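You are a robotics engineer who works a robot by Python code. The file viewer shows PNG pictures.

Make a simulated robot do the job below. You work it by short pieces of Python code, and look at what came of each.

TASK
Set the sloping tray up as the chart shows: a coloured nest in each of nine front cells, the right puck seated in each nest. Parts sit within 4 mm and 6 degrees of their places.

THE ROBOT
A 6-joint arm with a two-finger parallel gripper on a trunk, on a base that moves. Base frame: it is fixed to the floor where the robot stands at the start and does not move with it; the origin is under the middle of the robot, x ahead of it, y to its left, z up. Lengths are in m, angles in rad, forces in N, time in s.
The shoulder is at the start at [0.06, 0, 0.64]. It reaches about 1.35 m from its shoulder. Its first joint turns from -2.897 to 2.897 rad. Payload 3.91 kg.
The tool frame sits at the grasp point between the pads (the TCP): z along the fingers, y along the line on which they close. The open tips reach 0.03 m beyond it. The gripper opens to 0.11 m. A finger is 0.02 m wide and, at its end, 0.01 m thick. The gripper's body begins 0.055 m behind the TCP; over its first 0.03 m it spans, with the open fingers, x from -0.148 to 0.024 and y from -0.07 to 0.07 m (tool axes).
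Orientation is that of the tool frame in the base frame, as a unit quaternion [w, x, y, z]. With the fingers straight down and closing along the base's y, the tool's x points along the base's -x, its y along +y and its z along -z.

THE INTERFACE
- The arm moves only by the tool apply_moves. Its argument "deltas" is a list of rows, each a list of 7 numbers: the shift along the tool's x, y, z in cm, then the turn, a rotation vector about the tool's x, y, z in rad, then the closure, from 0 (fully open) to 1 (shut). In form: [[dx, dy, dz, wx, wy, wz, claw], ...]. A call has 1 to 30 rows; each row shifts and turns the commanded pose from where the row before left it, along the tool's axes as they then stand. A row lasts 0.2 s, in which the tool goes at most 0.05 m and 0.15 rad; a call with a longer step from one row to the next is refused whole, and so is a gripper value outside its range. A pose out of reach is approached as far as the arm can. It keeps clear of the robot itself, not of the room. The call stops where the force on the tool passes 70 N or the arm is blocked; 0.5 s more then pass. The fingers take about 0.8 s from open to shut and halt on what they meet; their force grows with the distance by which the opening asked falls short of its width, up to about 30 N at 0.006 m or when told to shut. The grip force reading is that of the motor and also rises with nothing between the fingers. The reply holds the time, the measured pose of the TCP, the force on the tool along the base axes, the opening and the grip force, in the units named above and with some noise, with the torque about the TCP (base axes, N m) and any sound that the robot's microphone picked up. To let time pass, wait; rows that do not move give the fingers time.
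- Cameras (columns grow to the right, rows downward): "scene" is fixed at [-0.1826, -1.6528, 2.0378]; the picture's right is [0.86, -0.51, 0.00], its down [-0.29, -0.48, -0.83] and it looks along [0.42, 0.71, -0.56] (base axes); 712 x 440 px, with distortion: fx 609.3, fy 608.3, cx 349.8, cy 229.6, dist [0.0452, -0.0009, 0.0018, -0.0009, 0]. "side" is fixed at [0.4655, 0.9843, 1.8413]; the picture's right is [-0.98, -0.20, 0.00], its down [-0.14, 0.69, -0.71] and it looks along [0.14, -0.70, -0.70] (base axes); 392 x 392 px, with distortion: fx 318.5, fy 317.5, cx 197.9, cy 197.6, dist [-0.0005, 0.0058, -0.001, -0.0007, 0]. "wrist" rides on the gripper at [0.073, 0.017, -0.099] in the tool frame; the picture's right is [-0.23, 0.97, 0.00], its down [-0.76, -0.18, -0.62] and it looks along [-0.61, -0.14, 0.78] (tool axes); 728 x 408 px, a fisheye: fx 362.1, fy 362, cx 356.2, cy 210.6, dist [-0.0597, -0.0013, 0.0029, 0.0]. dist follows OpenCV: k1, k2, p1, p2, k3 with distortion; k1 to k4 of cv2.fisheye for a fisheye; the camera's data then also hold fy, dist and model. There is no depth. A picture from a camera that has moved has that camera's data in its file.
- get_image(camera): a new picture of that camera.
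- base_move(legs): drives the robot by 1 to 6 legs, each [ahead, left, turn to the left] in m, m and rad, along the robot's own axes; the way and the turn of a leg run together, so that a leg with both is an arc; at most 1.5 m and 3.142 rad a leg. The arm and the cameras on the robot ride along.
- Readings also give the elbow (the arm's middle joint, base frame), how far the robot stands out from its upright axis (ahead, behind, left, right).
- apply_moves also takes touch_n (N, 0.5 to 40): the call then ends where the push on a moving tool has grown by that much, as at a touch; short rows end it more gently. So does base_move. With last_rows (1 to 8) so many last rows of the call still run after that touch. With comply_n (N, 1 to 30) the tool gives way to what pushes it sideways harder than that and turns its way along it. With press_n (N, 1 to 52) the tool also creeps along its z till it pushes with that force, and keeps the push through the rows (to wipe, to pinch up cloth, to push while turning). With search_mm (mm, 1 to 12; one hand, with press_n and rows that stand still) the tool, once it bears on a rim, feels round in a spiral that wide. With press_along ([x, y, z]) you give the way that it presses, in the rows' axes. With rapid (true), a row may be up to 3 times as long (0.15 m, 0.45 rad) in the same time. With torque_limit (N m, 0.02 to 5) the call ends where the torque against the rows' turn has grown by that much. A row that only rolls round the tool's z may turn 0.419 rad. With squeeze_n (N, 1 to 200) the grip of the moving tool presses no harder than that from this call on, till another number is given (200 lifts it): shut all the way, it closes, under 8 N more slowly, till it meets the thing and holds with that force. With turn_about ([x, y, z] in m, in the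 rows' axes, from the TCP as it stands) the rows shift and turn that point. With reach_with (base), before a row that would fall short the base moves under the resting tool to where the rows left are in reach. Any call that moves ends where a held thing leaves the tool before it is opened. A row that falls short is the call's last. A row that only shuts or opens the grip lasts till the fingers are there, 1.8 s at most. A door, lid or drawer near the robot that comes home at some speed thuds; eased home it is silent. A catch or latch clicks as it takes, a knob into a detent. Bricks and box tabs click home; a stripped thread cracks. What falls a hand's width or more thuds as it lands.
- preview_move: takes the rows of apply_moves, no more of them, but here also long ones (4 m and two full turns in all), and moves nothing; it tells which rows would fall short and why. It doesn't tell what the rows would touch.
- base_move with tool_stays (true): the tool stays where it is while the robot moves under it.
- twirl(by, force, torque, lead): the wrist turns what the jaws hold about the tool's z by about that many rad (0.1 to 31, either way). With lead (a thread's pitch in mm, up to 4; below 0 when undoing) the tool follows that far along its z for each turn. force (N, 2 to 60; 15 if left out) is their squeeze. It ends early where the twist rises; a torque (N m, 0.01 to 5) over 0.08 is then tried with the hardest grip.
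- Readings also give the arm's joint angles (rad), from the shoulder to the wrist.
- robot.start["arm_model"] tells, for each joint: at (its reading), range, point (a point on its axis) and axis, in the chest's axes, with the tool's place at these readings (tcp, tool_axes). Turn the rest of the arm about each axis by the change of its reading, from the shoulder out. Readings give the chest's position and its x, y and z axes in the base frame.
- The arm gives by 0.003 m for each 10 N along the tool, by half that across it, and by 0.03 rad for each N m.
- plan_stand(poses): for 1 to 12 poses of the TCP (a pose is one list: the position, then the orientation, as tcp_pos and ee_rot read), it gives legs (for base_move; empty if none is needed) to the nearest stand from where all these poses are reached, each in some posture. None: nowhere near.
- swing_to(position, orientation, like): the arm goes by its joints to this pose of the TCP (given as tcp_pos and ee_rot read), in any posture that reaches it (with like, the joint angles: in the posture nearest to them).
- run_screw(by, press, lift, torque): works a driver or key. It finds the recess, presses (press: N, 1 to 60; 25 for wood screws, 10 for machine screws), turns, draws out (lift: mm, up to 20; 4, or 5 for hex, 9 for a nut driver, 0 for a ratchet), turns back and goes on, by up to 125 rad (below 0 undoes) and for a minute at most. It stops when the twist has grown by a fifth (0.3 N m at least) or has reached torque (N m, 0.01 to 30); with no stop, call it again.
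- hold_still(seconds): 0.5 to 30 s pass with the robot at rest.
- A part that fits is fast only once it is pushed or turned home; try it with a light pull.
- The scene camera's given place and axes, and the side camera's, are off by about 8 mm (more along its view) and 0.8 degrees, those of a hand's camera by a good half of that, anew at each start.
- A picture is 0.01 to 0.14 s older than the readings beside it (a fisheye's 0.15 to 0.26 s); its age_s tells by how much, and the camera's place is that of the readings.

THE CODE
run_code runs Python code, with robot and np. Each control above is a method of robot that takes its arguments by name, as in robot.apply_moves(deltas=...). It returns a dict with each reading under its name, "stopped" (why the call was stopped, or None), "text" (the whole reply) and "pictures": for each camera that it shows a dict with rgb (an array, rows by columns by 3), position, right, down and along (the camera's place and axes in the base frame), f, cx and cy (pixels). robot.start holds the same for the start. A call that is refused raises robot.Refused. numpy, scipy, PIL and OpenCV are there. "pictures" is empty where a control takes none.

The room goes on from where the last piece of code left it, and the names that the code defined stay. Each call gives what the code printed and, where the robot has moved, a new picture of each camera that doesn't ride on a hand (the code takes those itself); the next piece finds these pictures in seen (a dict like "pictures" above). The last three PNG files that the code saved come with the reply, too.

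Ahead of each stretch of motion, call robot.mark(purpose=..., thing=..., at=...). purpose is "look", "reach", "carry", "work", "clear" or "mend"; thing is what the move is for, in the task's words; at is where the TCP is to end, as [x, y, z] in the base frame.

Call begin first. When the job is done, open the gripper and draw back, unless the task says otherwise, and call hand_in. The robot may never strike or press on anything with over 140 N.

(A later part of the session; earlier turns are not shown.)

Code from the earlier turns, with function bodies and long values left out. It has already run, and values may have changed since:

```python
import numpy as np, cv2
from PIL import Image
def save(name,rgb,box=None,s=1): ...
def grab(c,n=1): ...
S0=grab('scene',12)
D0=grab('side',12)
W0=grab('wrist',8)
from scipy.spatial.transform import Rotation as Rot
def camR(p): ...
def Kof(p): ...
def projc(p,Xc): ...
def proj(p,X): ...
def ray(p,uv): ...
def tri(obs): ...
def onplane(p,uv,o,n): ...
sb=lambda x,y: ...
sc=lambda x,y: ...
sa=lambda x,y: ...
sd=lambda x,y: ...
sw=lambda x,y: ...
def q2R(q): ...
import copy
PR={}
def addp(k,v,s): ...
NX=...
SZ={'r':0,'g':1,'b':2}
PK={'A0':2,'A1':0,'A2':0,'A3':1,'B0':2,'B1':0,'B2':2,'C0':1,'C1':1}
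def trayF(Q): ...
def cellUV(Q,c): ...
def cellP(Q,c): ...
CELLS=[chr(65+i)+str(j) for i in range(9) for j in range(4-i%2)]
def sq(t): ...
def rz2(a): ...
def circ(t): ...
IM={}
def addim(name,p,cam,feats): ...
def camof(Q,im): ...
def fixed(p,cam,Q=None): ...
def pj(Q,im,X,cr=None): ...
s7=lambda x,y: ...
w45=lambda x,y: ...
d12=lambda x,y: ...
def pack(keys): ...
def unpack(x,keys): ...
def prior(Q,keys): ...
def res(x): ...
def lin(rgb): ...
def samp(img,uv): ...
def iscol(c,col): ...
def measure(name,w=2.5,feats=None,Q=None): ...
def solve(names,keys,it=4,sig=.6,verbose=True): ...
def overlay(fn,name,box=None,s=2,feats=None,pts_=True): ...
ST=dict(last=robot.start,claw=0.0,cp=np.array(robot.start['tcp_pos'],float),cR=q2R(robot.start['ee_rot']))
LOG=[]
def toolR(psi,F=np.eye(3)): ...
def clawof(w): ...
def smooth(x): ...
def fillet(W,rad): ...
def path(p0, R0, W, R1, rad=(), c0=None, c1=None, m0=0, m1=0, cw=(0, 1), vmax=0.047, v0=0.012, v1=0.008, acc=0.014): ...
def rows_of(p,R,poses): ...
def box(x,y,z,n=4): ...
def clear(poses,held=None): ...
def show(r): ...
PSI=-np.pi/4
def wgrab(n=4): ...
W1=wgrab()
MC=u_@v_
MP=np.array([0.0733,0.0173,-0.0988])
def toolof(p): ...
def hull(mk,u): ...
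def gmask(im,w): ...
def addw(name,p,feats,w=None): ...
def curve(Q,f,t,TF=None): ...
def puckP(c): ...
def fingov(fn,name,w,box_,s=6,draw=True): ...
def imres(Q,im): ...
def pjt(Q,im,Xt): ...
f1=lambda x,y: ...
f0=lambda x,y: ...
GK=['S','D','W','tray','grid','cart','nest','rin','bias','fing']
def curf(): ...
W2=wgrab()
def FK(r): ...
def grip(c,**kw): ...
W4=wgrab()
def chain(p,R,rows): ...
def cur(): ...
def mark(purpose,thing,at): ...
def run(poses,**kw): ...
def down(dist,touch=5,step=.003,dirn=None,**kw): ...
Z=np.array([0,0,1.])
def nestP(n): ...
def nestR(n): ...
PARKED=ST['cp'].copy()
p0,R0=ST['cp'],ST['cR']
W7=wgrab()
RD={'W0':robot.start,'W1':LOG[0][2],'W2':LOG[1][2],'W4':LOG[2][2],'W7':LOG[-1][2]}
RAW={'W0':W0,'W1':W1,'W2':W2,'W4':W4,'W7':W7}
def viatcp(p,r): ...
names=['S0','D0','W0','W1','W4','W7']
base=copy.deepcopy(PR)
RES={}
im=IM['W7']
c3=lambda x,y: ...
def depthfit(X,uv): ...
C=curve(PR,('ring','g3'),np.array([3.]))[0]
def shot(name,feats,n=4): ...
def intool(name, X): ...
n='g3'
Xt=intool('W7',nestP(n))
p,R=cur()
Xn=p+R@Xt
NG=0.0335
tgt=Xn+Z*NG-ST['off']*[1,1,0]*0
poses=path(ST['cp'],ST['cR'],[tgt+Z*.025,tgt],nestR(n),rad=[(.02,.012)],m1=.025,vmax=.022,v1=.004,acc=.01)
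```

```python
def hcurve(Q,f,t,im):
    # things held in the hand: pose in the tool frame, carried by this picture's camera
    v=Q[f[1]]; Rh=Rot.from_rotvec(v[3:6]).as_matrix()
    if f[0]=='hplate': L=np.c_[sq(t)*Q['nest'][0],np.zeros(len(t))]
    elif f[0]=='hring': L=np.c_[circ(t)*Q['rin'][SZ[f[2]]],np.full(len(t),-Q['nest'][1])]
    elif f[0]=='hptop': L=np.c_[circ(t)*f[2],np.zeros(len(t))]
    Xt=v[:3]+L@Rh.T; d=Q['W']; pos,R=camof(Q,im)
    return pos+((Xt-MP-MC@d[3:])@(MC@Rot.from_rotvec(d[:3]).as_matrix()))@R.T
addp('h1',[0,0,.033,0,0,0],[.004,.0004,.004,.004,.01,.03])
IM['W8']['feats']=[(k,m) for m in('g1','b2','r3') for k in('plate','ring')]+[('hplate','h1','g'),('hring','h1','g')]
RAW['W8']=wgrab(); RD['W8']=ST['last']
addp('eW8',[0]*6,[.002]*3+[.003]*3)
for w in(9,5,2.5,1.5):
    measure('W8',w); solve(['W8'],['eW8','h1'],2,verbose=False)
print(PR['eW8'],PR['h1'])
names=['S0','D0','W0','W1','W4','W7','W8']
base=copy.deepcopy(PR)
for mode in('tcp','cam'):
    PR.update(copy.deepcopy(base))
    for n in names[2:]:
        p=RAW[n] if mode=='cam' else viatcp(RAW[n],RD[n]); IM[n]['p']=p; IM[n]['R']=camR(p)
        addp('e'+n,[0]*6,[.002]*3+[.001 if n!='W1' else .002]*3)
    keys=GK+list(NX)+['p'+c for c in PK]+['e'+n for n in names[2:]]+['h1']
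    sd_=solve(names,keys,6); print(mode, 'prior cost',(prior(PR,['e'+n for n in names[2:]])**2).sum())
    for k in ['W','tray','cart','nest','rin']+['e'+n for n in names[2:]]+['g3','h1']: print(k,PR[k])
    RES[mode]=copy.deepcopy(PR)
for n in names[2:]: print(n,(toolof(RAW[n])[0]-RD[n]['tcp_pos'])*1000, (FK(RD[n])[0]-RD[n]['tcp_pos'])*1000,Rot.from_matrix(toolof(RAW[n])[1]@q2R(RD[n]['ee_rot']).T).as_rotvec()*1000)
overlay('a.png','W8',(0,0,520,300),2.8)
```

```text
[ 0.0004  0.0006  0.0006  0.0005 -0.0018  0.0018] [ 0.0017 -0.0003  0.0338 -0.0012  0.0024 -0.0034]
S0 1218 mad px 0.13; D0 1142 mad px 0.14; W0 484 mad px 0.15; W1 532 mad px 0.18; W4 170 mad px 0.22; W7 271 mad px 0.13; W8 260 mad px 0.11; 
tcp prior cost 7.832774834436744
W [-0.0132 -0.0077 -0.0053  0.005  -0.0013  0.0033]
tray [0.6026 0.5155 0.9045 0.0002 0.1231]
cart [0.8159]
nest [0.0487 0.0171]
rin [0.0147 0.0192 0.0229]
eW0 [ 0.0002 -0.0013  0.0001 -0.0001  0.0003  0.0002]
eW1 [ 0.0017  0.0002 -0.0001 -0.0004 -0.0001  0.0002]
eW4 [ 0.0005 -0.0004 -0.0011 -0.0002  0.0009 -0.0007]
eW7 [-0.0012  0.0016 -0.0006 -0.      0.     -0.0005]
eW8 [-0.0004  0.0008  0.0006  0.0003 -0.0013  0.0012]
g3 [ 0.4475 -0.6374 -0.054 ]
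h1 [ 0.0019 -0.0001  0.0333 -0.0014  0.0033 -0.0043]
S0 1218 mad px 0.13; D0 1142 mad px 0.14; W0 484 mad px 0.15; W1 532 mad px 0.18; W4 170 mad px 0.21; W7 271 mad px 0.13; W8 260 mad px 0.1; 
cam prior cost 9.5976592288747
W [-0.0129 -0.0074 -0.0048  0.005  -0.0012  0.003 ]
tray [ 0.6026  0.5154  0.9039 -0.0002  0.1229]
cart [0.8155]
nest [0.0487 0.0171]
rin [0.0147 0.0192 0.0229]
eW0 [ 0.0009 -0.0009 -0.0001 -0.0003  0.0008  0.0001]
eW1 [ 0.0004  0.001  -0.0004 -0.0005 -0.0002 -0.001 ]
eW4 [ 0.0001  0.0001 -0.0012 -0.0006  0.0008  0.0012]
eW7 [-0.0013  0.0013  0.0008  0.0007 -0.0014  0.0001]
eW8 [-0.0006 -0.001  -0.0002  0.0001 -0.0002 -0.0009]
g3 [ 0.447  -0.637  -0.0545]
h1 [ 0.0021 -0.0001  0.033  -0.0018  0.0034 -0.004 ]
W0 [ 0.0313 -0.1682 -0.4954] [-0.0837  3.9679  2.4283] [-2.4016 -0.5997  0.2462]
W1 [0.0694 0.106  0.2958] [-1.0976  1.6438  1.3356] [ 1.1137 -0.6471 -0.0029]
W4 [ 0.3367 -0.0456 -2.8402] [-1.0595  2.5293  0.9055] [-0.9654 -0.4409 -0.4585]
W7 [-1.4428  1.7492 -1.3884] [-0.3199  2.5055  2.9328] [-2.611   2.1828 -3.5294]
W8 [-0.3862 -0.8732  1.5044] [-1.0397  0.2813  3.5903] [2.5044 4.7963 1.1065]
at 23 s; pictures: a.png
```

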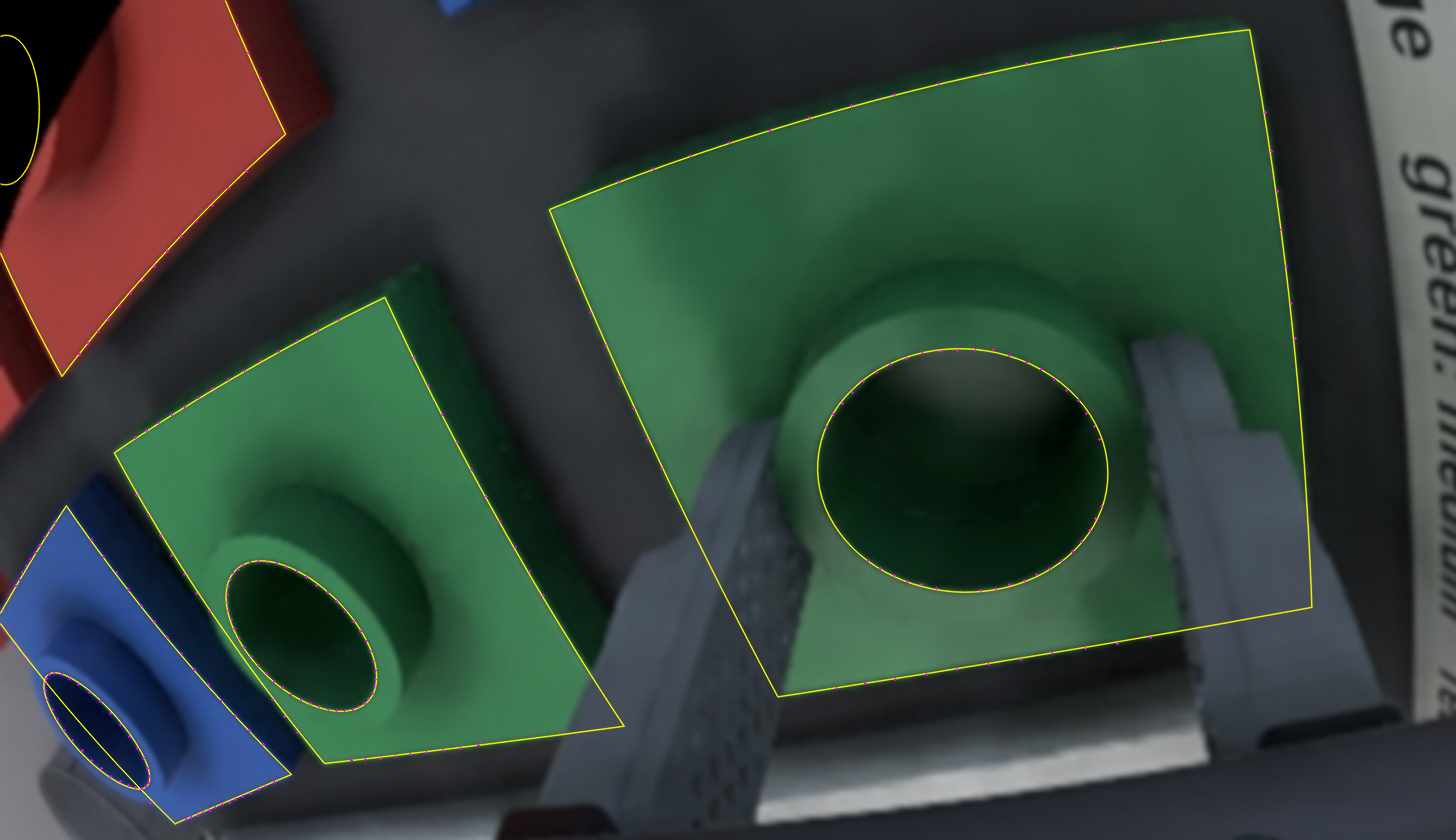

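```python
def viatcp(p,r):
    a,Rc=toolof(p); R=(Rot.from_matrix([Rc,q2R(r['ee_rot'])]).mean()).as_matrix(); q=dict(p); C=R@MC
    q.update(position=.5*(a+np.array(r['tcp_pos']))+R@MP,right=C[:,0],down=C[:,1],along=C[:,2]); return q
def shot(name,feats,n=4):
    RAW[name]=wgrab(n); RD[name]=ST['last']; im=addw(name,viatcp(RAW[name],ST['last']),feats); addp('e'+name,[0]*6,[.002]*3+[.001]*3); return im
for n in names[2:]:
    p=viatcp(RAW[n],RD[n]); IM[n]['p']=p; IM[n]['R']=camR(p)
sd_=solve(names,keys,4)
for k in ['W','tray','cart','h1']+['e'+n for n in names[2:]]: print(k,PR[k])
S0c=fixed(S0,'S'); D0c=fixed(D0,'D'); o,RT=trayF(PR); nT=RT[:,2]
SPR={}
for c,a,b in [('D0',(477,286),(628,678)),('D1',(571,366),(715,481)),('C2',(528,442),(864,424)),('D2',(678,451),(785,322)),('C3',(635,537),(917,276))]:
    X,e=tri([(S0c,sb(*a)),(D0c,sc(*b))]); SPR[c]=X; print(c,RT.T@(X-o)-cellUV(PR,c),e)
SCR=[tri([(S0c,sb(*a)),(D0c,sc(*b))])[0] for a,b in[((276,355),(878,828)),((506,583),(1011,355))]]; print([RT.T@(X-o) for X in SCR])
LOOSE=set(PK)-{'B2'}; ONCART=set(NX)-{'g3'}; NESTED={}; SEATED={}
def obst():
    o,R=trayF(PR); n=R[:,2]; L=[]
    for c in LOOSE: L.append(('p'+c,puckP(c),n,[.014,.018,.0225][PK[c]]))
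    for c,X in SPR.items(): L.append(('spr'+c,X,n,.024)); L.append(('teeth'+c,X-n*.012,n,.038))
    for X in SCR: L.append(('screw',X+n*.006,n,.007))
    for c in NESTED: L.append(('n'+c,cellP(PR,c)+n*.018,n,.03))
    for c in SEATED: L.append(('s'+c,cellP(PR,c)+n*.04,n,.0225))
    for k in ONCART: L.append((k,nestP(k)+Z*.0175,Z,.03)); L.append((k+'pl',nestP(k),Z,.06))
    if PARKED is not None: L.append(('parked',PARKED-Z*.013,Z,.0225))
    return L
from scipy.spatial import cKDTree
CHT=cKDTree(np.array([[.516+t*.15,y,.805+t*.26] for t in np.linspace(0,1,40) for y in np.linspace(-.81,-.38,55)]))
BODY=np.r_[box((-.03,.024),(-.07,.07),(-.14,-.055)),box((-.148,-.03),(-.035,.035),(-.15,-.055)),box((.055,.1),(-.01,.045),(-.13,-.08),2),box((-.07,.07),(-.07,.07),(-.28,-.14),3)]
def clear(poses,held=None,skip=(),w=None):
    o,R=trayF(PR); best={}; L=[a for a in obst() if a[0] not in skip]; P=[(ST['cp'],ST['cR'],ST['claw'])]+poses
    for (a,Ra,ca),(b,Rb,cb) in zip(P,P[1:]):
        for f in(.25,.5,.75,1):
            p=a+(b-a)*f; Rq=Ra@Rot.from_rotvec(Rot.from_matrix(Ra.T@Rb).as_rotvec()*f).as_matrix(); h=(w or .11*(1-ca-(cb-ca)*f))/2
            B=np.r_[BODY,box((-.01,.01),(h,h+.011),(-.05,.03),3),box((-.01,.01),(-h,-h-.011),(-.05,.03),3)]
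            if held=='nest': B=np.r_[B,np.array([[x,y,.049] for x in np.linspace(-.049,.049,11) for y in np.linspace(-.049,.049,11)])]
            if held=='puck': B=np.r_[B,np.c_[circ(np.arange(0,4,.33))*h,np.full(13,.066)]]
            X=p+B@Rq.T; best['chart']=min(best.get('chart',9),CHT.query(X)[0].min())
            m=(X[:,0]>.49)&(X[:,1]>-.15)&(X[:,1]<.65)&((X[:,0]<.53)|(X[:,1]<-.1)|(X[:,1]>.6))
            if m.any(): best['rim']=min(best.get('rim',9),((X[m]-o)@R[:,2]).min()-.012)
            for k,c,n,r in L:
                if np.linalg.norm(c-p)>.3: continue
                d=X-c; hh=d@n; rr=np.linalg.norm(d-hh[:,None]*n,axis=1)-r
                best[k]=min(best.get(k,9),np.where((hh<0)&(rr<0),np.maximum(hh,rr),np.hypot(np.maximum(hh,0),np.maximum(rr,0))).min())
    return len(poses),[(k,int(v*1000)) for k,v in sorted(best.items(),key=lambda a:a[1])[:5]]
TH=0.0148
def nest_goal(c,h,lift):
    # tool pose that puts the held nest's underside `lift` above the grid's top, square in cell c
    o,R=trayF(PR); v=PR[h]; Rn=toolR(PSI,R); Rt=Rn@Rot.from_rotvec(v[3:]).as_matrix().T
    return cellP(PR,c)+R[:,2]*(lift+TH)-Rt@v[:3],Rt
def plan_carry_nest(c,h):
    p0,R0=ST['cp'],ST['cR']; tgt,R1=nest_goal(c,h,.016); top=tgt+nT*.075
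    mid=np.array([min(max(p0[0]+.08,.42),.45),-.24,1.03])
    return path(p0,R0,[p0+Z*.11,mid,top,tgt],R1,rad=[(.06,.12),(.2,.2),(.07,.05)],m0=.14,m1=.07,v1=.005,acc=.012)
poses=plan_carry_nest('B2','h1'); print(clear(poses,'nest',w=.049)); print(robot.preview_move(deltas=rows_of(ST['cp'],ST['cR'],poses))['text'])
```

```text
S0 1218 mad px 0.13; D0 1142 mad px 0.14; W0 484 mad px 0.15; W1 532 mad px 0.18; W4 170 mad px 0.22; W7 271 mad px 0.13; W8 260 mad px 0.11; 
W [-0.0132 -0.0079 -0.0051  0.0051 -0.0013  0.0031]
tray [ 0.6026  0.5155  0.9041 -0.      0.1229]
cart [0.8157]
h1 [ 0.002  -0.0001  0.0332 -0.0014  0.0033 -0.004 ]
eW0 [ 0.0005 -0.0012  0.0002 -0.0002  0.0005  0.0002]
eW1 [ 0.0015  0.0003 -0.0002 -0.0004 -0.0002 -0.0004]
eW4 [ 0.0003 -0.0003 -0.0011 -0.0004  0.0009  0.0002]
eW7 [-0.0015  0.0016 -0.0005  0.0004 -0.0007 -0.0002]
eW8 [-0.0002  0.0005  0.0006  0.0002 -0.0008  0.0002]
D0 [-0.0409 -0.0034  0.033 ] [array([ 0., -0.]), array([0., 0.])]
D1 [-0.0419 -0.0027  0.032 ] [array([ 0.1, -0.1]), array([0.1, 0.1])]
C2 [-0.0413 -0.0004  0.0332] [array([-0.2,  0.1]), array([-0.2, -0.1])]
D2 [-0.0417 -0.0012  0.0329] [array([-0.2,  0.1]), array([-0.2, -0.1])]
C3 [-0.0418  0.0009  0.0339] [array([-0.2,  0.1]), array([-0.1, -0.1])]
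[array([ 0.0476, -0.0446,  0.0076]), array([ 0.0454, -0.5018,  0.0079])]
(23, [('screw', 9), ('teethC3', 9), ('teethC2', 12), ('chart', 17), ('sprC3', 23)])
every row is in reach
at 23 s; pictures: scene, side
```

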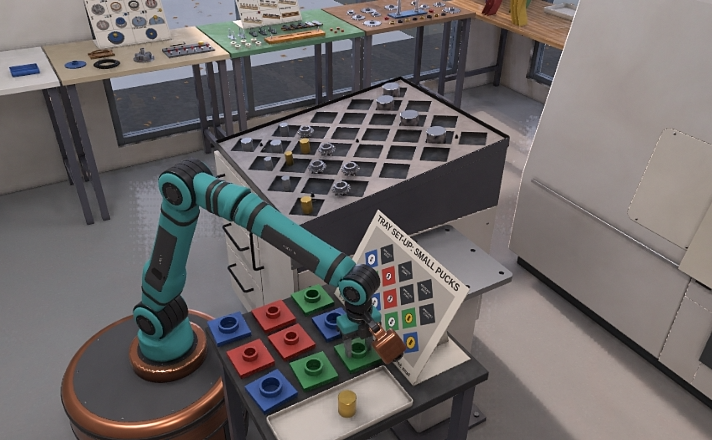

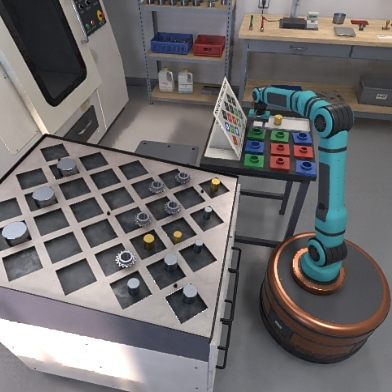

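```python
def plan_carry_nest(c,h,lift=.024):
    p0,R0=ST['cp'],ST['cR']; tgt,R1=nest_goal(c,h,lift); top=tgt+nT*.065
    mid=np.array([min(max(p0[0]+.08,.42),.45),-.24,1.03])
    return path(p0,R0,[p0+Z*.11,mid,top,tgt],R1,rad=[(.06,.12),(.2,.2),(.07,.045)],m0=.14,m1=.07,v1=.004,acc=.011)
def near_cells(c,rad=.28):
    return [('cell',k) for k in CELLS if np.linalg.norm(cellUV(PR,k)-cellUV(PR,c))<rad]
def heldmask(im,h,kind,r=None):
    v=PR[h]; Rh=Rot.from_rotvec(v[3:6]).as_matrix(); t=np.arange(0,4,.1); mk=np.zeros((408,728),np.uint8)
    L=np.r_[[np.c_[sq(t)*.0495,np.full(40,z)] for z in(0,.015)]].reshape(-1,3) if kind=='nest' else np.r_[[np.c_[circ(t)*(r+.0005),np.full(40,z)] for z in(0,.05)]].reshape(-1,3)
    hull(mk,pjt(PR,im,v[:3]+L@Rh.T)); return cv2.dilate(mk,np.ones((7,7),np.uint8))>0
def fit_shot(name,keys,ws=(8,4,2,1.5),held=None):
    im=IM[name]; g=gmask(im,im['w']); fh=[f for f in im['feats'] if f[0][0]=='h']; fo=[f for f in im['feats'] if f[0][0]!='h']
    for w in ws:
        ob=[]
        if fh: im['mask']=g; measure(name,min(w,4),fh); ob=im['obs']
        im['mask']=g|heldmask(im,*held) if held else g
        measure(name,w,fo); im['obs']=im['obs']+ob
        sd_=solve([name],['e'+name]+keys,2,verbose=False)
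    e=imres(PR,im); print(name,'n',len(e),'mad',round(float(np.median(np.abs(e)))*1.48,2),'e',np.round(PR['e'+name]*1000,1),*[(k,np.round(PR[k]*1000,1)) for k in keys])
def toolpose(name):
    im=IM[name]; pos,R=camof(PR,im); d=PR['W']; Rt=R@(MC@Rot.from_rotvec(d[:3]).as_matrix()).T; return pos-Rt@(MP+MC@d[3:]),Rt
def nest_err(name,c,h):
    p,R=toolpose(name); o,RT=trayF(PR); v=PR[h]; Rn=R@Rot.from_rotvec(v[3:]).as_matrix(); X=p+R@v[:3]+Rn[:,2]*TH; B=toolR(PSI,RT)
    d=B.T@(X-cellP(PR,c)); rv=Rot.from_matrix(B.T@Rn).as_rotvec(); print('nest underside vs cell (tool axes) mm',np.round(d*1000,1),'mrad',np.round(rv*1000,1)); return d,rv
poses=plan_carry_nest('B2','h1'); print(clear(poses,'nest',w=.049))
mark('carry','green nest',nest_goal('B2','h1',-.015)[0])
r=run(poses+[poses[-1]]*2)
addp('h1b',PR['h1'],[.002,.0004,.002,.004,.03,.03])
shot('W9',near_cells('B2')+[('hplate','h1b','g'),('hring','h1b','g')]); fit_shot('W9',['h1b'],held=('h1b','nest')); nest_err('W9','B2','h1b'); overlay('a.png','W9',None,2)
```

```text
(23, [('teethC3', 9), ('teethC2', 12), ('screw', 13), ('chart', 17), ('sprC3', 23)])
t 28.3 tcp [0.6889, 0.0607, 0.987] F [0.0, 0.5, -1.6] T [-0.01, 0.01, 0.02] w 0.049 gf 30.0 stopped None ['mean force: [0.35, 0.17, -2.58]']
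   off from aim mm [3.3 1.7 0.1] mrad [-2.7 -2.1 -3.7] rows 25 cam-tcp [-0.  -1.   0.6]
W9 n 211 mad 0.19 e [ 1.  -0.7 -1.7  0.2 -0.2 -0. ] ('h1b', array([ 1.8, -0.1, 33.5, -2.7,  1.5, -5.5]))
nest underside vs cell (tool axes) mm [ -1.6   3.  -22.9] mrad [-0.7 -4.2  2.2]
at 28 s; pictures: scene, side, a.png
```

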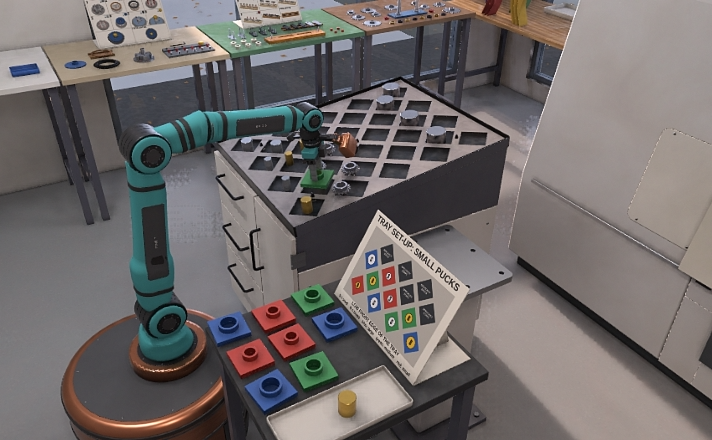

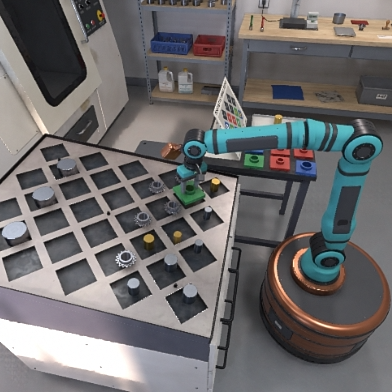

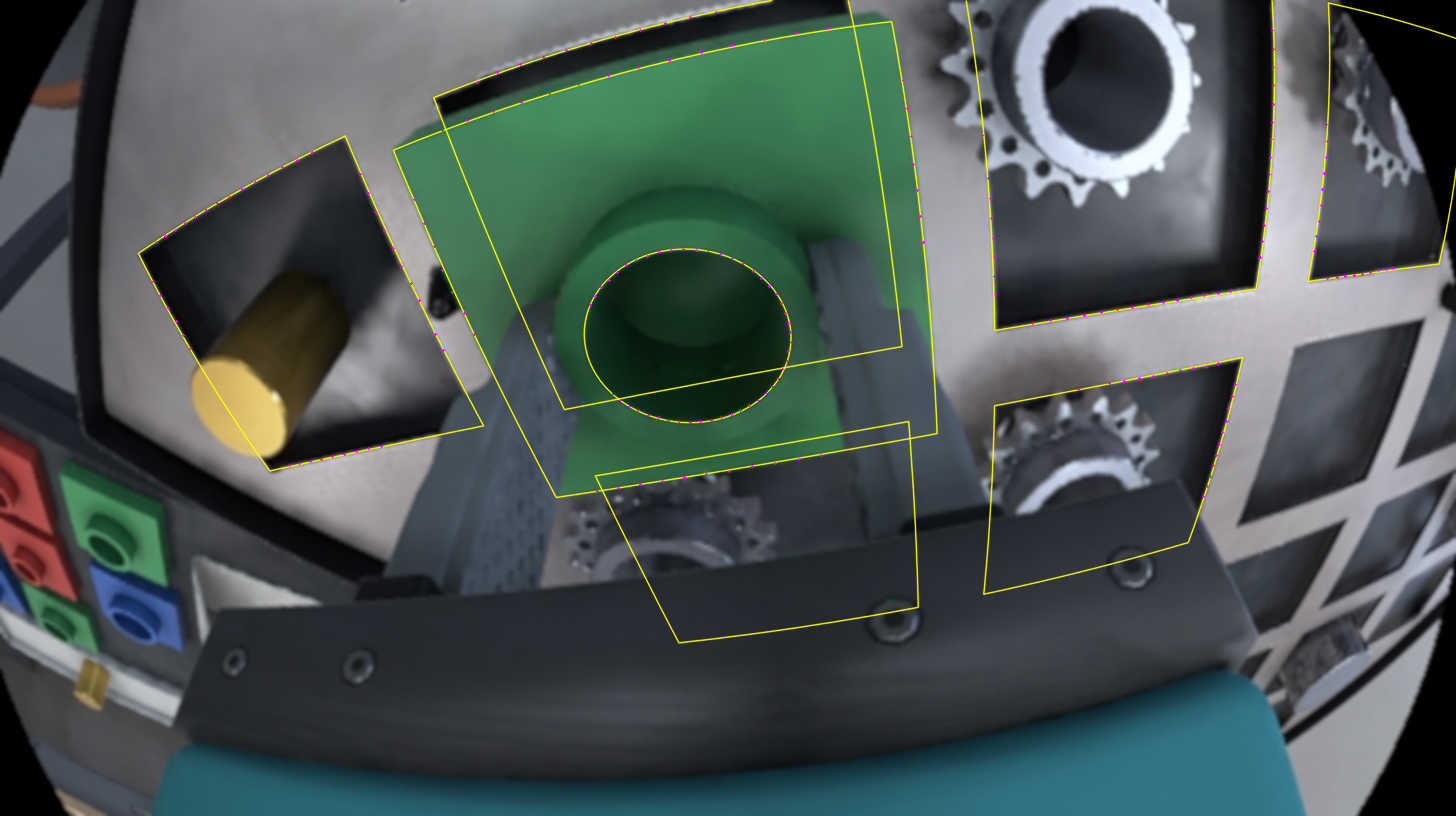

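```python
im=IM['W9']; v=PR['h1b']
zs=np.linspace(-.017,.02,149); print('floor below plate top',zs[np.argmin([np.linalg.norm(pjt(PR,im,(v[:3]+[-.0192,0,z])[None])[0]-[695/2,347/2]) for z in zs])])
tgt,R1=nest_goal('B2','h1b',.005)
poses=path(ST['cp'],ST['cR'],[tgt],R1,vmax=.009,v0=.006,v1=.003,acc=.006)
r=run(poses+[poses[-1]]*2)
shot('W10',near_cells('B2')+[('hplate','h1b','g'),('hring','h1b','g')]); fit_shot('W10',['h1b'],held=('h1b','nest')); d,rv=nest_err('W10','B2','h1b'); overlay('a.png','W10',None,2)
```

```text
floor below plate top 0.009250000000000005
t 29.4 tcp [0.6889, 0.058, 0.9661] F [0.3, -0.4, -2.0] T [0.01, -0.01, 0.03] w 0.049 gf 29.9 stopped None ['mean force: [0.18, -0.11, -2.25]']
   off from aim mm [ 1.  -1.1 -2.3] mrad [-4.8 -3.7 -3.3] rows 5 cam-tcp [-0.4  0.8  0.4]
W10 n 211 mad 0.21 e [ 0.9 -1.  -1.7  0.4  0.3 -0.5] ('h1b', array([ 1.8, -0.2, 33.6, -1.5,  1.8, -5.2]))
nest underside vs cell (tool axes) mm [-1.8  0.6 -1.8] mrad [ 1.1 -4.5  2.9]
at 29 s; pictures: scene, side, a.png
```

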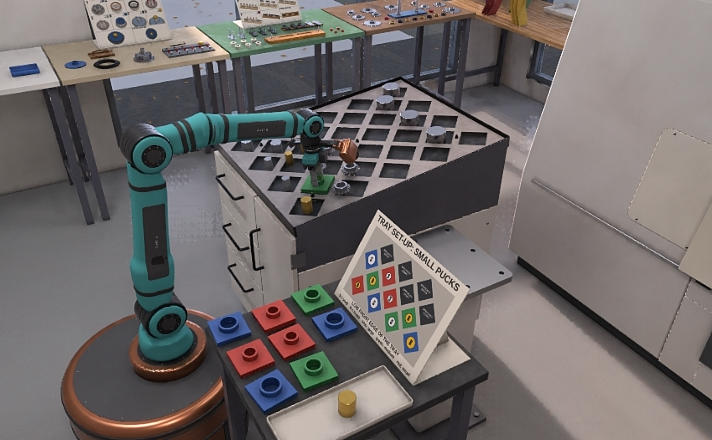

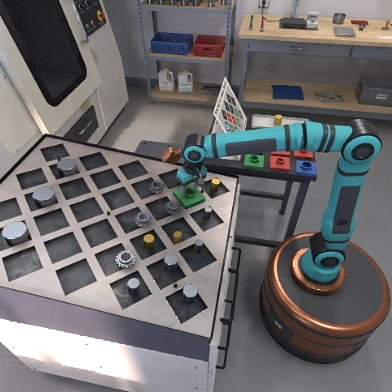

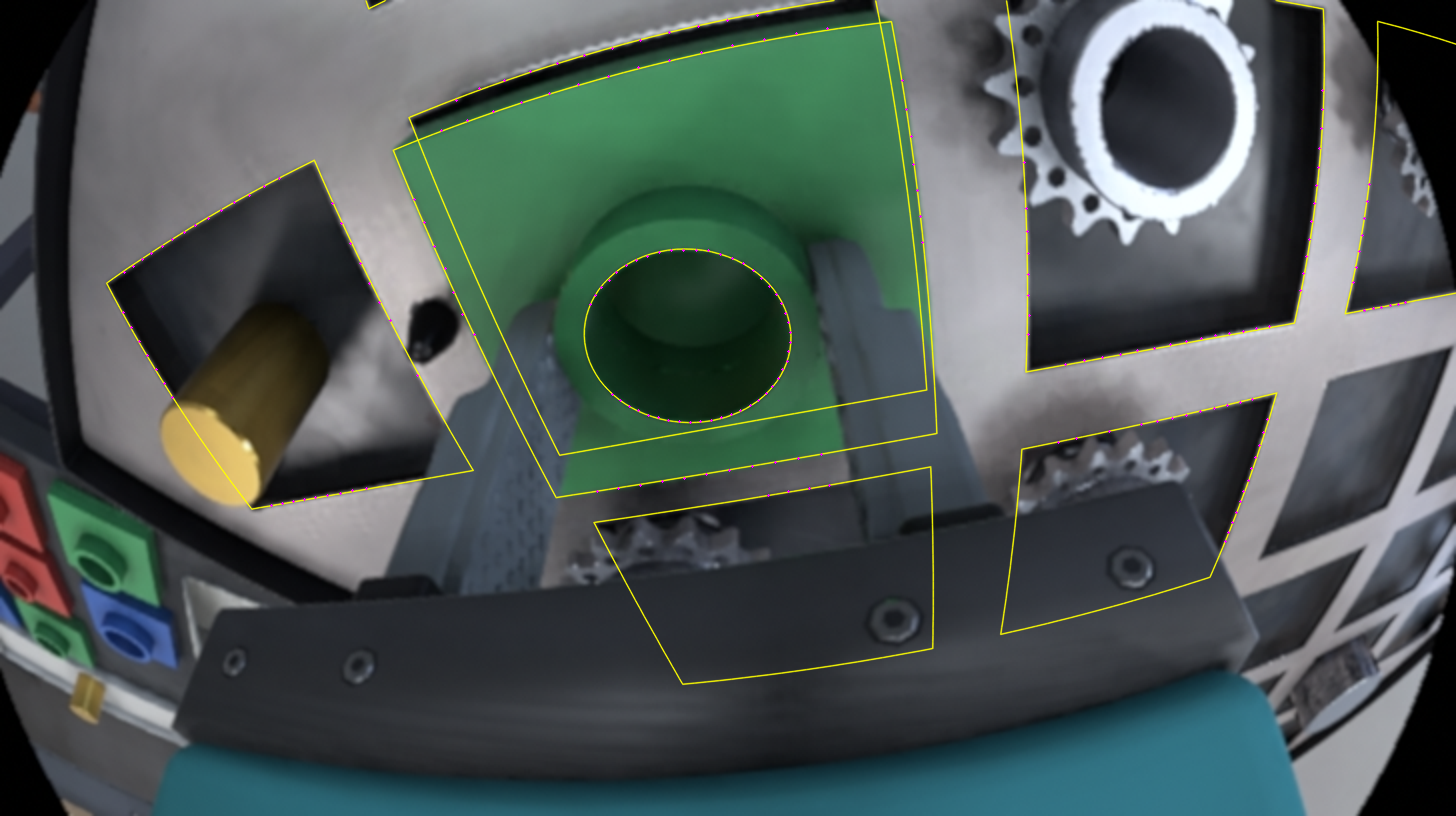

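```python
def insert(d,rv,depth,touch=5,gain=1.,step=.004,hold=True):
    # d, rv: error of the held thing's underside in the axes of toolR(PSI, tray); go `depth` below the rim
    o,RT=trayF(PR); B=toolR(PSI,RT); dR=B@Rot.from_rotvec(-np.array(rv)).as_matrix()@B.T
    R1=dR@ST['cR']; lever=ST['cR'][:,2]*ST.get('lever',.048)
    p1=ST['cp']-B@np.r_[gain*d[:2],0]-(dR@lever-lever); dist=-d[2]+depth; n=int(np.ceil(dist/step)); c=ST['claw']
    poses=[(p1,R1,c)]*(2 if hold else 1)+[(p1+B[:,2]*dist*(i+1)/n,R1,c) for i in range(n)]
    return run(poses,touch_n=touch)
r=insert(d,rv,.019)
shot('W11',near_cells('B2')+[('hplate','h1b','g'),('hring','h1b','g')]); fit_shot('W11',['h1b'],held=('h1b','nest')); d,rv=nest_err('W11','B2','h1b'); overlay('a.png','W11',None,2)
```

```text
t 31.7 tcp [0.6907, 0.0597, 0.9515] F [1.4, -0.1, -1.9] T [-0.01, 0.01, 0.02] w 0.049 gf 30.3 stopped stopped in row 8: the force on the tool changed by as much as was asked; the commanded pose now lies on the row's line, as far along as the tool got []
   off from aim mm [ 2.6 -0.1 -2.1] mrad [-7.7 -5.9 -4.8] rows 8 cam-tcp [ 1.  -1.   1.5]
W11 n 192 mad 0.23 e [ 1.2  0.6 -1.   0.   0.5  0.1] ('h1b', array([ 1.8, -0.2, 33.7, -0.9,  6.8, -4.5]))
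nest underside vs cell (tool axes) mm [ 0.7  0.7 13. ] mrad [1.6 0.5 2.8]
at 32 s; pictures: scene, side, a.png
```

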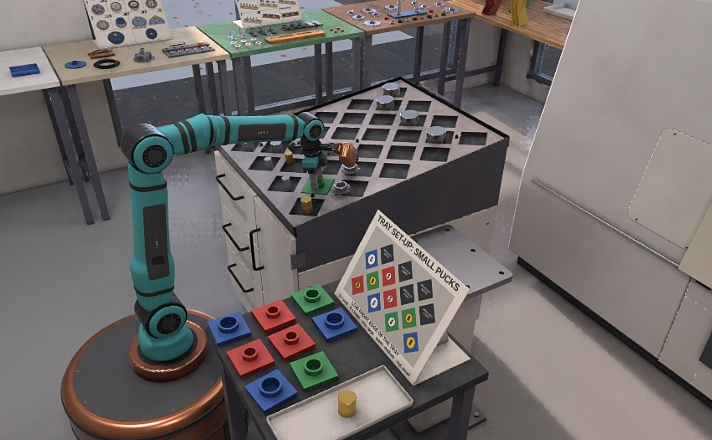

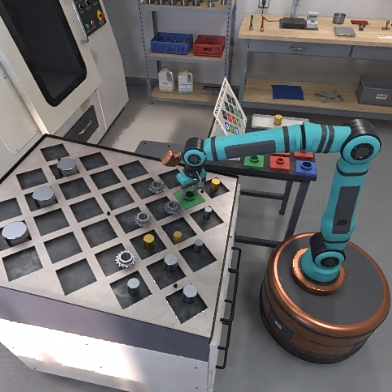

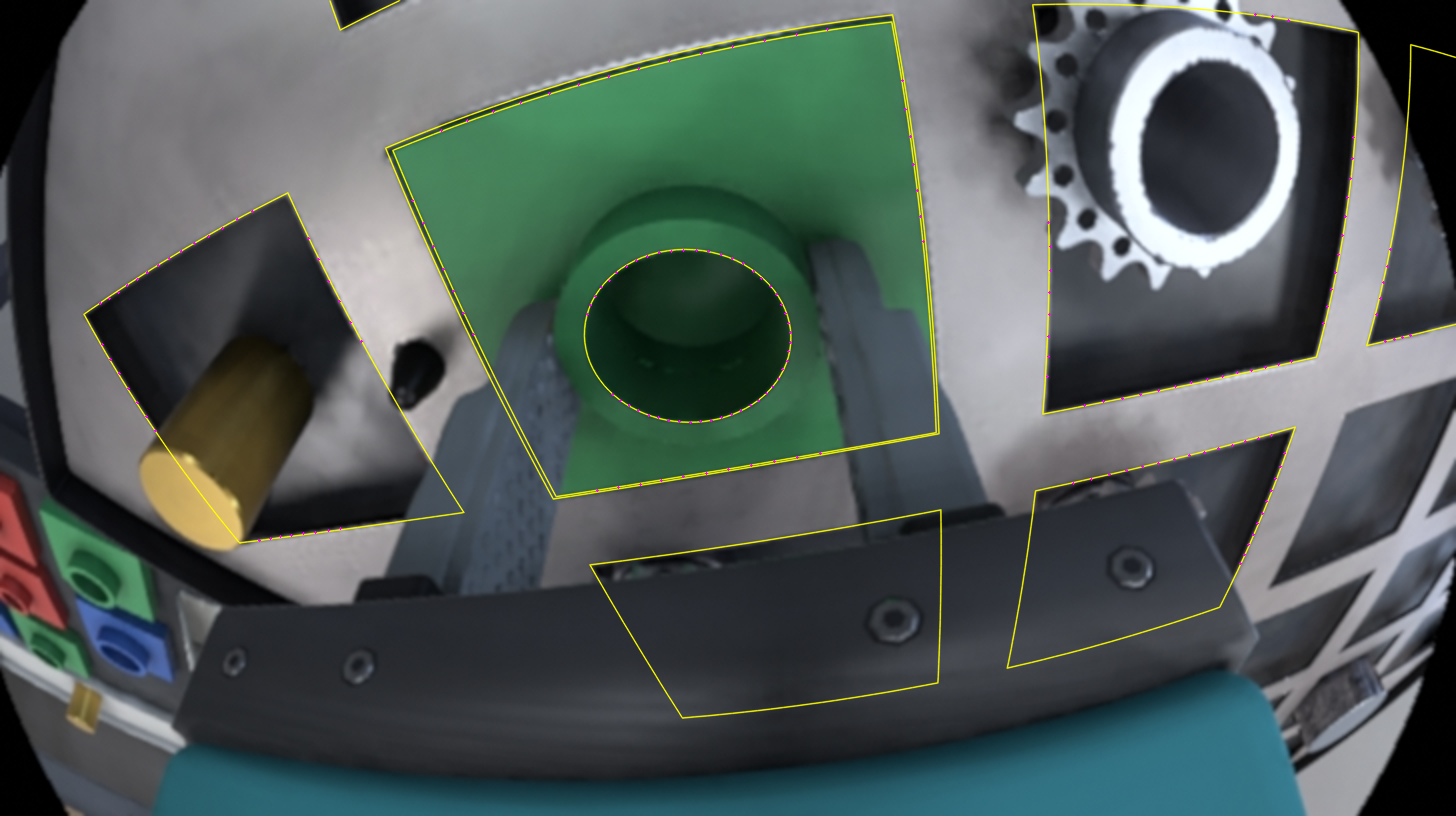

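```python
mark('clear','green nest',ST['cp']+nT*.07)
r=grip(clawof(.066))
addp('tz',[0.0],[.004])
def nest_feats(c): return [('tplate',c,NESTED[c]),('tring',c,NESTED[c])]
def add_nest(c,col):
    NESTED[c]=col; addp('n'+c,[0,0,0],[.002,.002,.03])
add_nest('B2','g')
def tray_feats(c,rad=.28):
    F=[]
    for k in CELLS:
        if np.linalg.norm(cellUV(PR,k)-cellUV(PR,c))<rad:
            if k in NESTED: F+=[('tplate',k,NESTED[k])]+([] if k in SEATED else [('tring',k,NESTED[k])])
            else: F.append(('cell',k))
            if k in LOOSE: F.append(('ptop',k))
    return F
shot('W12',tray_feats('B2')); fit_shot('W12',['nB2','tz']); overlay('a.png','W12',None,2); print(toolpose('W12')[0],toolpose('W11')[0],ST['cp'])
```

```text
t 32.2 tcp [0.6902, 0.061, 0.9514] F [-1.2, 0.7, 0.5] T [-0.02, 0.03, -0.01] w 0.0662 gf 0.1 stopped None ['mean force: [0.47, -0.16, -0.52]']
W12 n 234 mad 0.25 e [-0.8  0.5 -0.9 -0.2  0.5  0. ] ('nB2', array([ 0. ,  0.9, -2.3])) ('tz', array([1.8]))
[0.6898 0.0609 0.9509] [0.69   0.0602 0.9507] [0.6881 0.0598 0.9536]
at 32 s; pictures: scene, side, a.png
```

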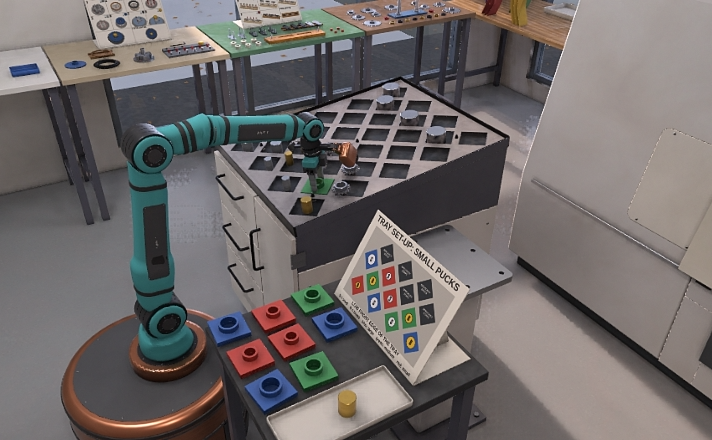

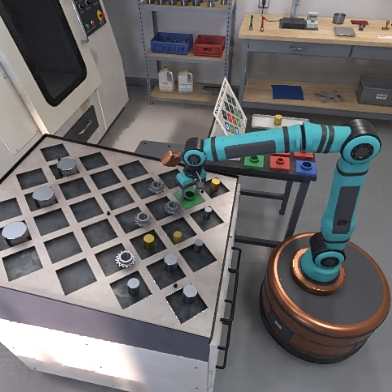

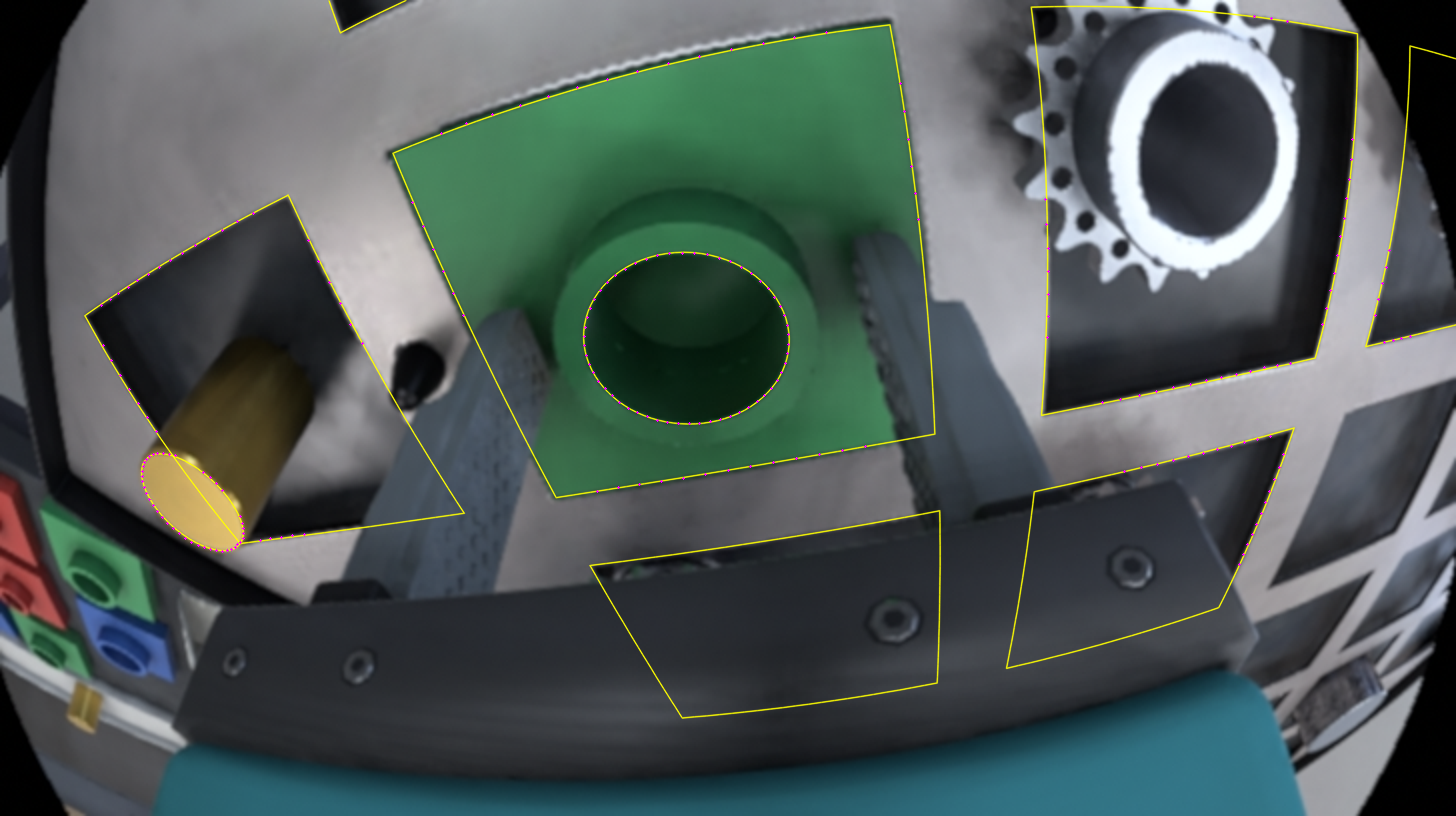

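```python
def path(p0,R0,W,R1,rad=(),c0=None,c1=None,m0=0,m1=0,cw=(0,1),vmax=.047,v0=.012,v1=.004,acc=.014,tail=0.,tk=.25):
    C,s=fillet([p0]+list(W),rad); L=s[-1]; g=np.linspace(0,L,1500)
    rv=Rot.from_matrix(R0.T@R1).as_rotvec(); ang=np.linalg.norm(rv)
    fr=lambda x:smooth((x-m0)/max(L-m0-m1,1e-6))
    vend=np.where(L-g<tail,v1+tk*(L-g),np.sqrt((v1+tk*tail)**2+2*acc*.7*np.maximum(L-g-tail,0)))
    v=np.minimum.reduce([np.full(len(g),vmax),np.sqrt(v0**2+2*acc*g),vend,.135/np.maximum(np.gradient(fr(g),g)*ang,1e-6)])
    T=np.r_[0,np.cumsum(np.diff(g)/(.5*(v[1:]+v[:-1])))]; n=max(1,int(np.ceil(T[-1]-.05)))
    x=np.interp(np.linspace(0,T[-1],n+1)[1:],T,g)
    c0=ST['claw'] if c0 is None else c0; c1=c0 if c1 is None else c1
    return [(np.array([np.interp(a,s,C[:,k]) for k in range(3)]),R0@Rot.from_rotvec(rv*fr(a)).as_matrix(),c0+(c1-c0)*float(np.clip((a/L-cw[0])/(cw[1]-cw[0]),0,1))) for a in x]
CNT=[12]
def nm(): CNT[0]+=1; return 'W%d'%CNT[0]
def sync(name): ST['cp']=toolpose(name)[0]; ST['off']=np.zeros(3)
names=['S0','D0','W0','W1','W4','W7','W8','W9','W10','W12']
def gkeys(names): return GK+['tz']+list(NX)+['p'+c for c in PK]+['n'+c for c in NESTED]+['e'+n for n in names if n[0]=='W']+sorted({f[1] for n in names for f in IM[n]['feats'] if f[0][0]=='h'})
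sd_=solve(names,gkeys(names),3)
for k in ['W','tray','grid','cart','nest','rin','tz','nB2']: print(k,PR[k])
o,RT=trayF(PR); nT=RT[:,2]
sync('W12'); ST['cR']=Rot.from_rotvec([-.0035,-.0015,-.0025]).as_matrix()@ST['cR']
DIA=[.028,.036,.045]; GD=.012
def plan_reach_puck(c):
    p0,R0=ST['cp'],ST['cR']; tgt=puckP(c)+nT*GD; h=lambda p:(p-o)@nT; H=.105
    return path(p0,R0,[p0+nT*(H-h(p0)),tgt+nT*(H-h(tgt)),tgt],toolR(PSI,RT),rad=[(.035,.05),(.05,.035)],c1=clawof(DIA[PK[c]]+.022),cw=(.25,.7),m0=.03,m1=.04,vmax=.04,acc=.011,tail=.03,tk=.3)
poses=plan_reach_puck('C1'); print(clear(poses))
```

```text
S0 1218 mad px 0.13; D0 1142 mad px 0.14; W0 484 mad px 0.15; W1 532 mad px 0.19; W4 170 mad px 0.22; W7 271 mad px 0.14; W8 260 mad px 0.12; W9 211 mad px 0.19; W10 211 mad px 0.2; W12 234 mad px 0.2; 
W [-0.0129 -0.0082 -0.0047  0.0051 -0.0012  0.003 ]
tray [0.6025 0.5154 0.9043 0.0001 0.1227]
grid [0.1821 0.0712]
cart [0.8159]
nest [0.0487 0.0172]
rin [0.0147 0.0192 0.0229]
tz [0.0017]
nB2 [ 0.      0.0009 -0.0021]
(15, [('nB2', 1), ('pC1', 10), ('screw', 15), ('teethC2', 19), ('teethD0', 23)])
at 32 s; pictures: none, as the robot has not moved
```

```python
def reach_puck(c,thing):
    poses=plan_reach_puck(c); print(clear(poses)); mark('reach',thing,poses[-1][0])
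    r=run(poses+[poses[-1]]); n=nm(); shot(n,tray_feats(c)); fit_shot(n,[],ws=(7,4)); addp('p'+c,PR['p'+c],[.0012,.0012,.0007,.0007]); fit_shot(n,['p'+c],ws=(4,2,1.5))
    p,R=toolpose(n); X=R.T@(puckP(c)-p); print('puck top in tool mm',np.round(X*1000,1),'axis',np.round(R.T@-nT,4)); overlay('a.png',n,None,2); return n,X
n,X=reach_puck('C1','medium brass puck')
```

```text
(15, [('nB2', 1), ('pC1', 10), ('screw', 15), ('teethC2', 19), ('teethD0', 23)])
t 35.7 tcp [0.7758, 0.3314, 0.9707] F [-0.1, -0.1, 0.0] T [0.0, 0.01, 0.02] w 0.0581 gf 0.1 stopped None []
   off from aim mm [ 0.6 -1.3 -2. ] mrad [-4.3 -1.5 -5.3] rows 16 cam-tcp [-0.3  1.3  2. ]
W13 n 318 mad 0.31 e [ 0.3  0.4  1.1 -1.3  0.2  1.5]
W13 n 307 mad 0.27 e [ 0.5  0.4  1.1 -1.4  0.1  1.5] ('pC1', array([-2.5, -0.2, 34.7, 17.9]))
puck top in tool mm [ 0.8  0.8 10.6] axis [0.0048 0.0025 1.    ]
at 36 s; pictures: scene, side, a.png
```

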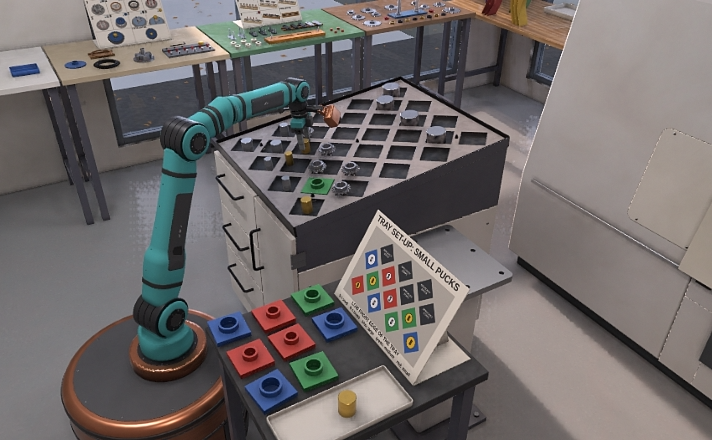

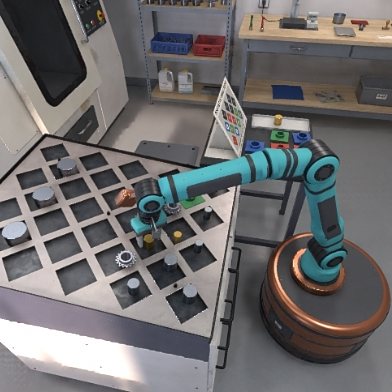

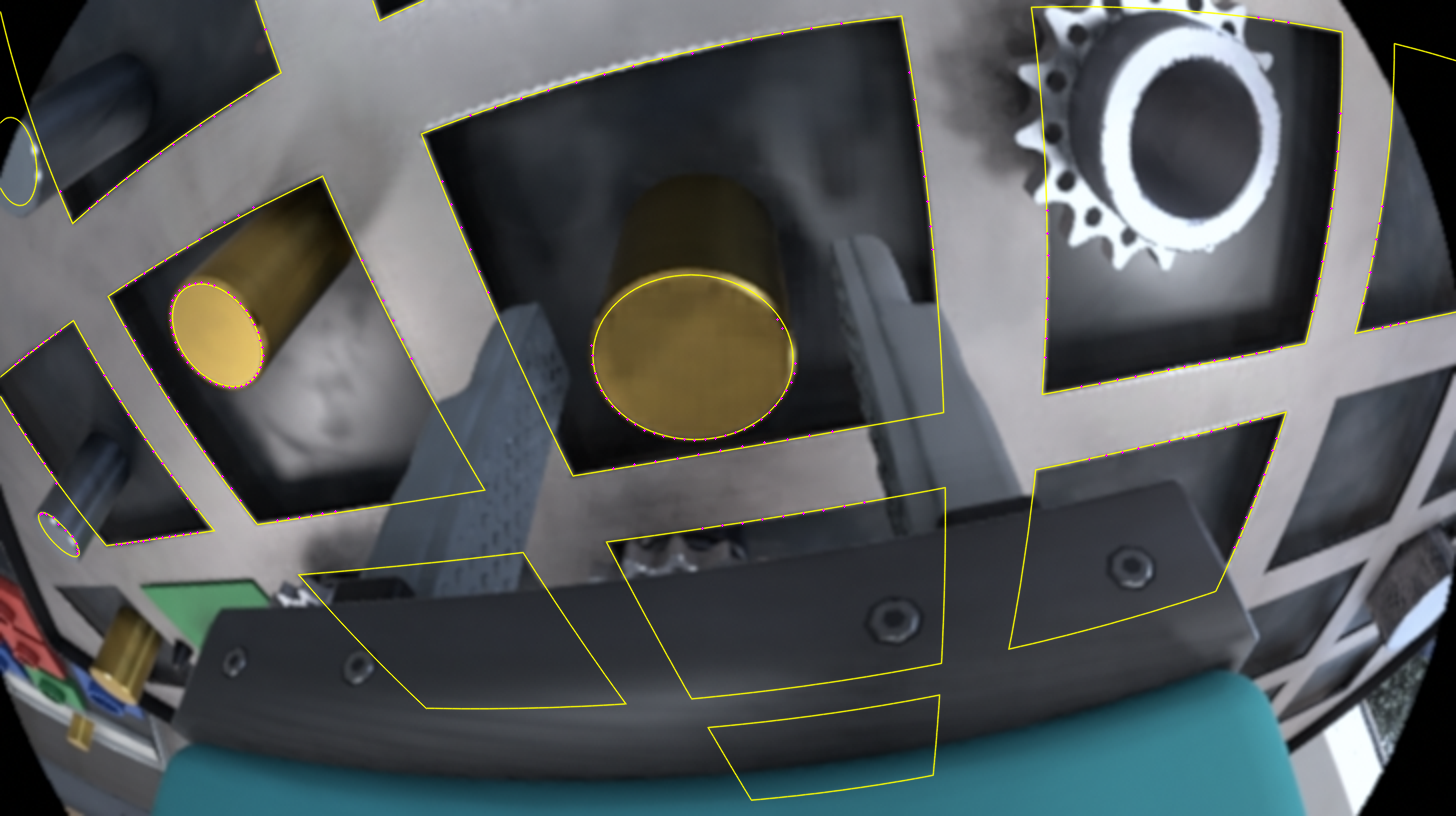

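```python
PH=0.048
def puck_overlay(fn,name,h,r,box_=(250,40,450,260),s=5,gam=.6):
    im=IM[name]; rgb=(255*(im['p']['rgb']/255.)**gam).astype(np.uint8)
    a=np.array(Image.fromarray(rgb).crop(box_).resize(((box_[2]-box_[0])*s,(box_[3]-box_[1])*s),Image.BICUBIC)); v=PR[h]; Rh=Rot.from_rotvec(v[3:]).as_matrix(); t=np.arange(0,4,.08)
    for z,col in((0,(255,255,0)),(PH,(0,255,255))):
        u=(pjt(PR,im,v[:3]+np.c_[circ(t)*r,np.full(len(t),z)]@Rh.T)+.5-box_[:2])*s-.5
        for q in u: cv2.circle(a,(int(round(q[0])),int(round(q[1]))),1,col,-1)
    for f in im['feats']:
        if f[0]=='tring':
            u=(pj(PR,im,curve(PR,f,t))+.5-box_[:2])*s-.5
            for q in u: cv2.circle(a,(int(round(q[0])),int(round(q[1]))),1,(255,255,255),-1)
    Image.fromarray(a).save(fn)
def grip_puck(c,n0):
    p,R=toolpose(n0); X=R.T@(puckP(c)-p); ax=R.T@-nT
    r=grip(1.0); LOOSE.discard(c); h='hp'+c; rad=PR['p'+c][3]
    addp(h,[X[0],0,X[2],0,ax[0],0],[.0008,.0003,.0003,.001,.001,.001])
    n=nm(); shot(n,tray_feats(c)+[('hptop',h,rad)]); fit_shot(n,[h],ws=(5,3,1.5),held=(h,'puck',rad)); puck_overlay('b.png',n,h,rad); ST['held']=(h,rad); sync(n); return n
n1=grip_puck('C1',n)
```

```text
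t 37.3 tcp [0.7757, 0.3316, 0.9704] F [-0.6, -0.1, 0.0] T [0.02, -0.01, 0.01] w 0.0363 gf 29.6 stopped None ['mean force: [-0.35, 0.61, 0.03]']
W14 n 299 mad 0.32 e [-0.  -1.2  0.  -1.4  0.1  1.2] ('hpC1', array([ 1. ,  0.5, 10.2,  0.1,  4.5,  0. ]))
at 37 s; pictures: scene, side, b.png
```

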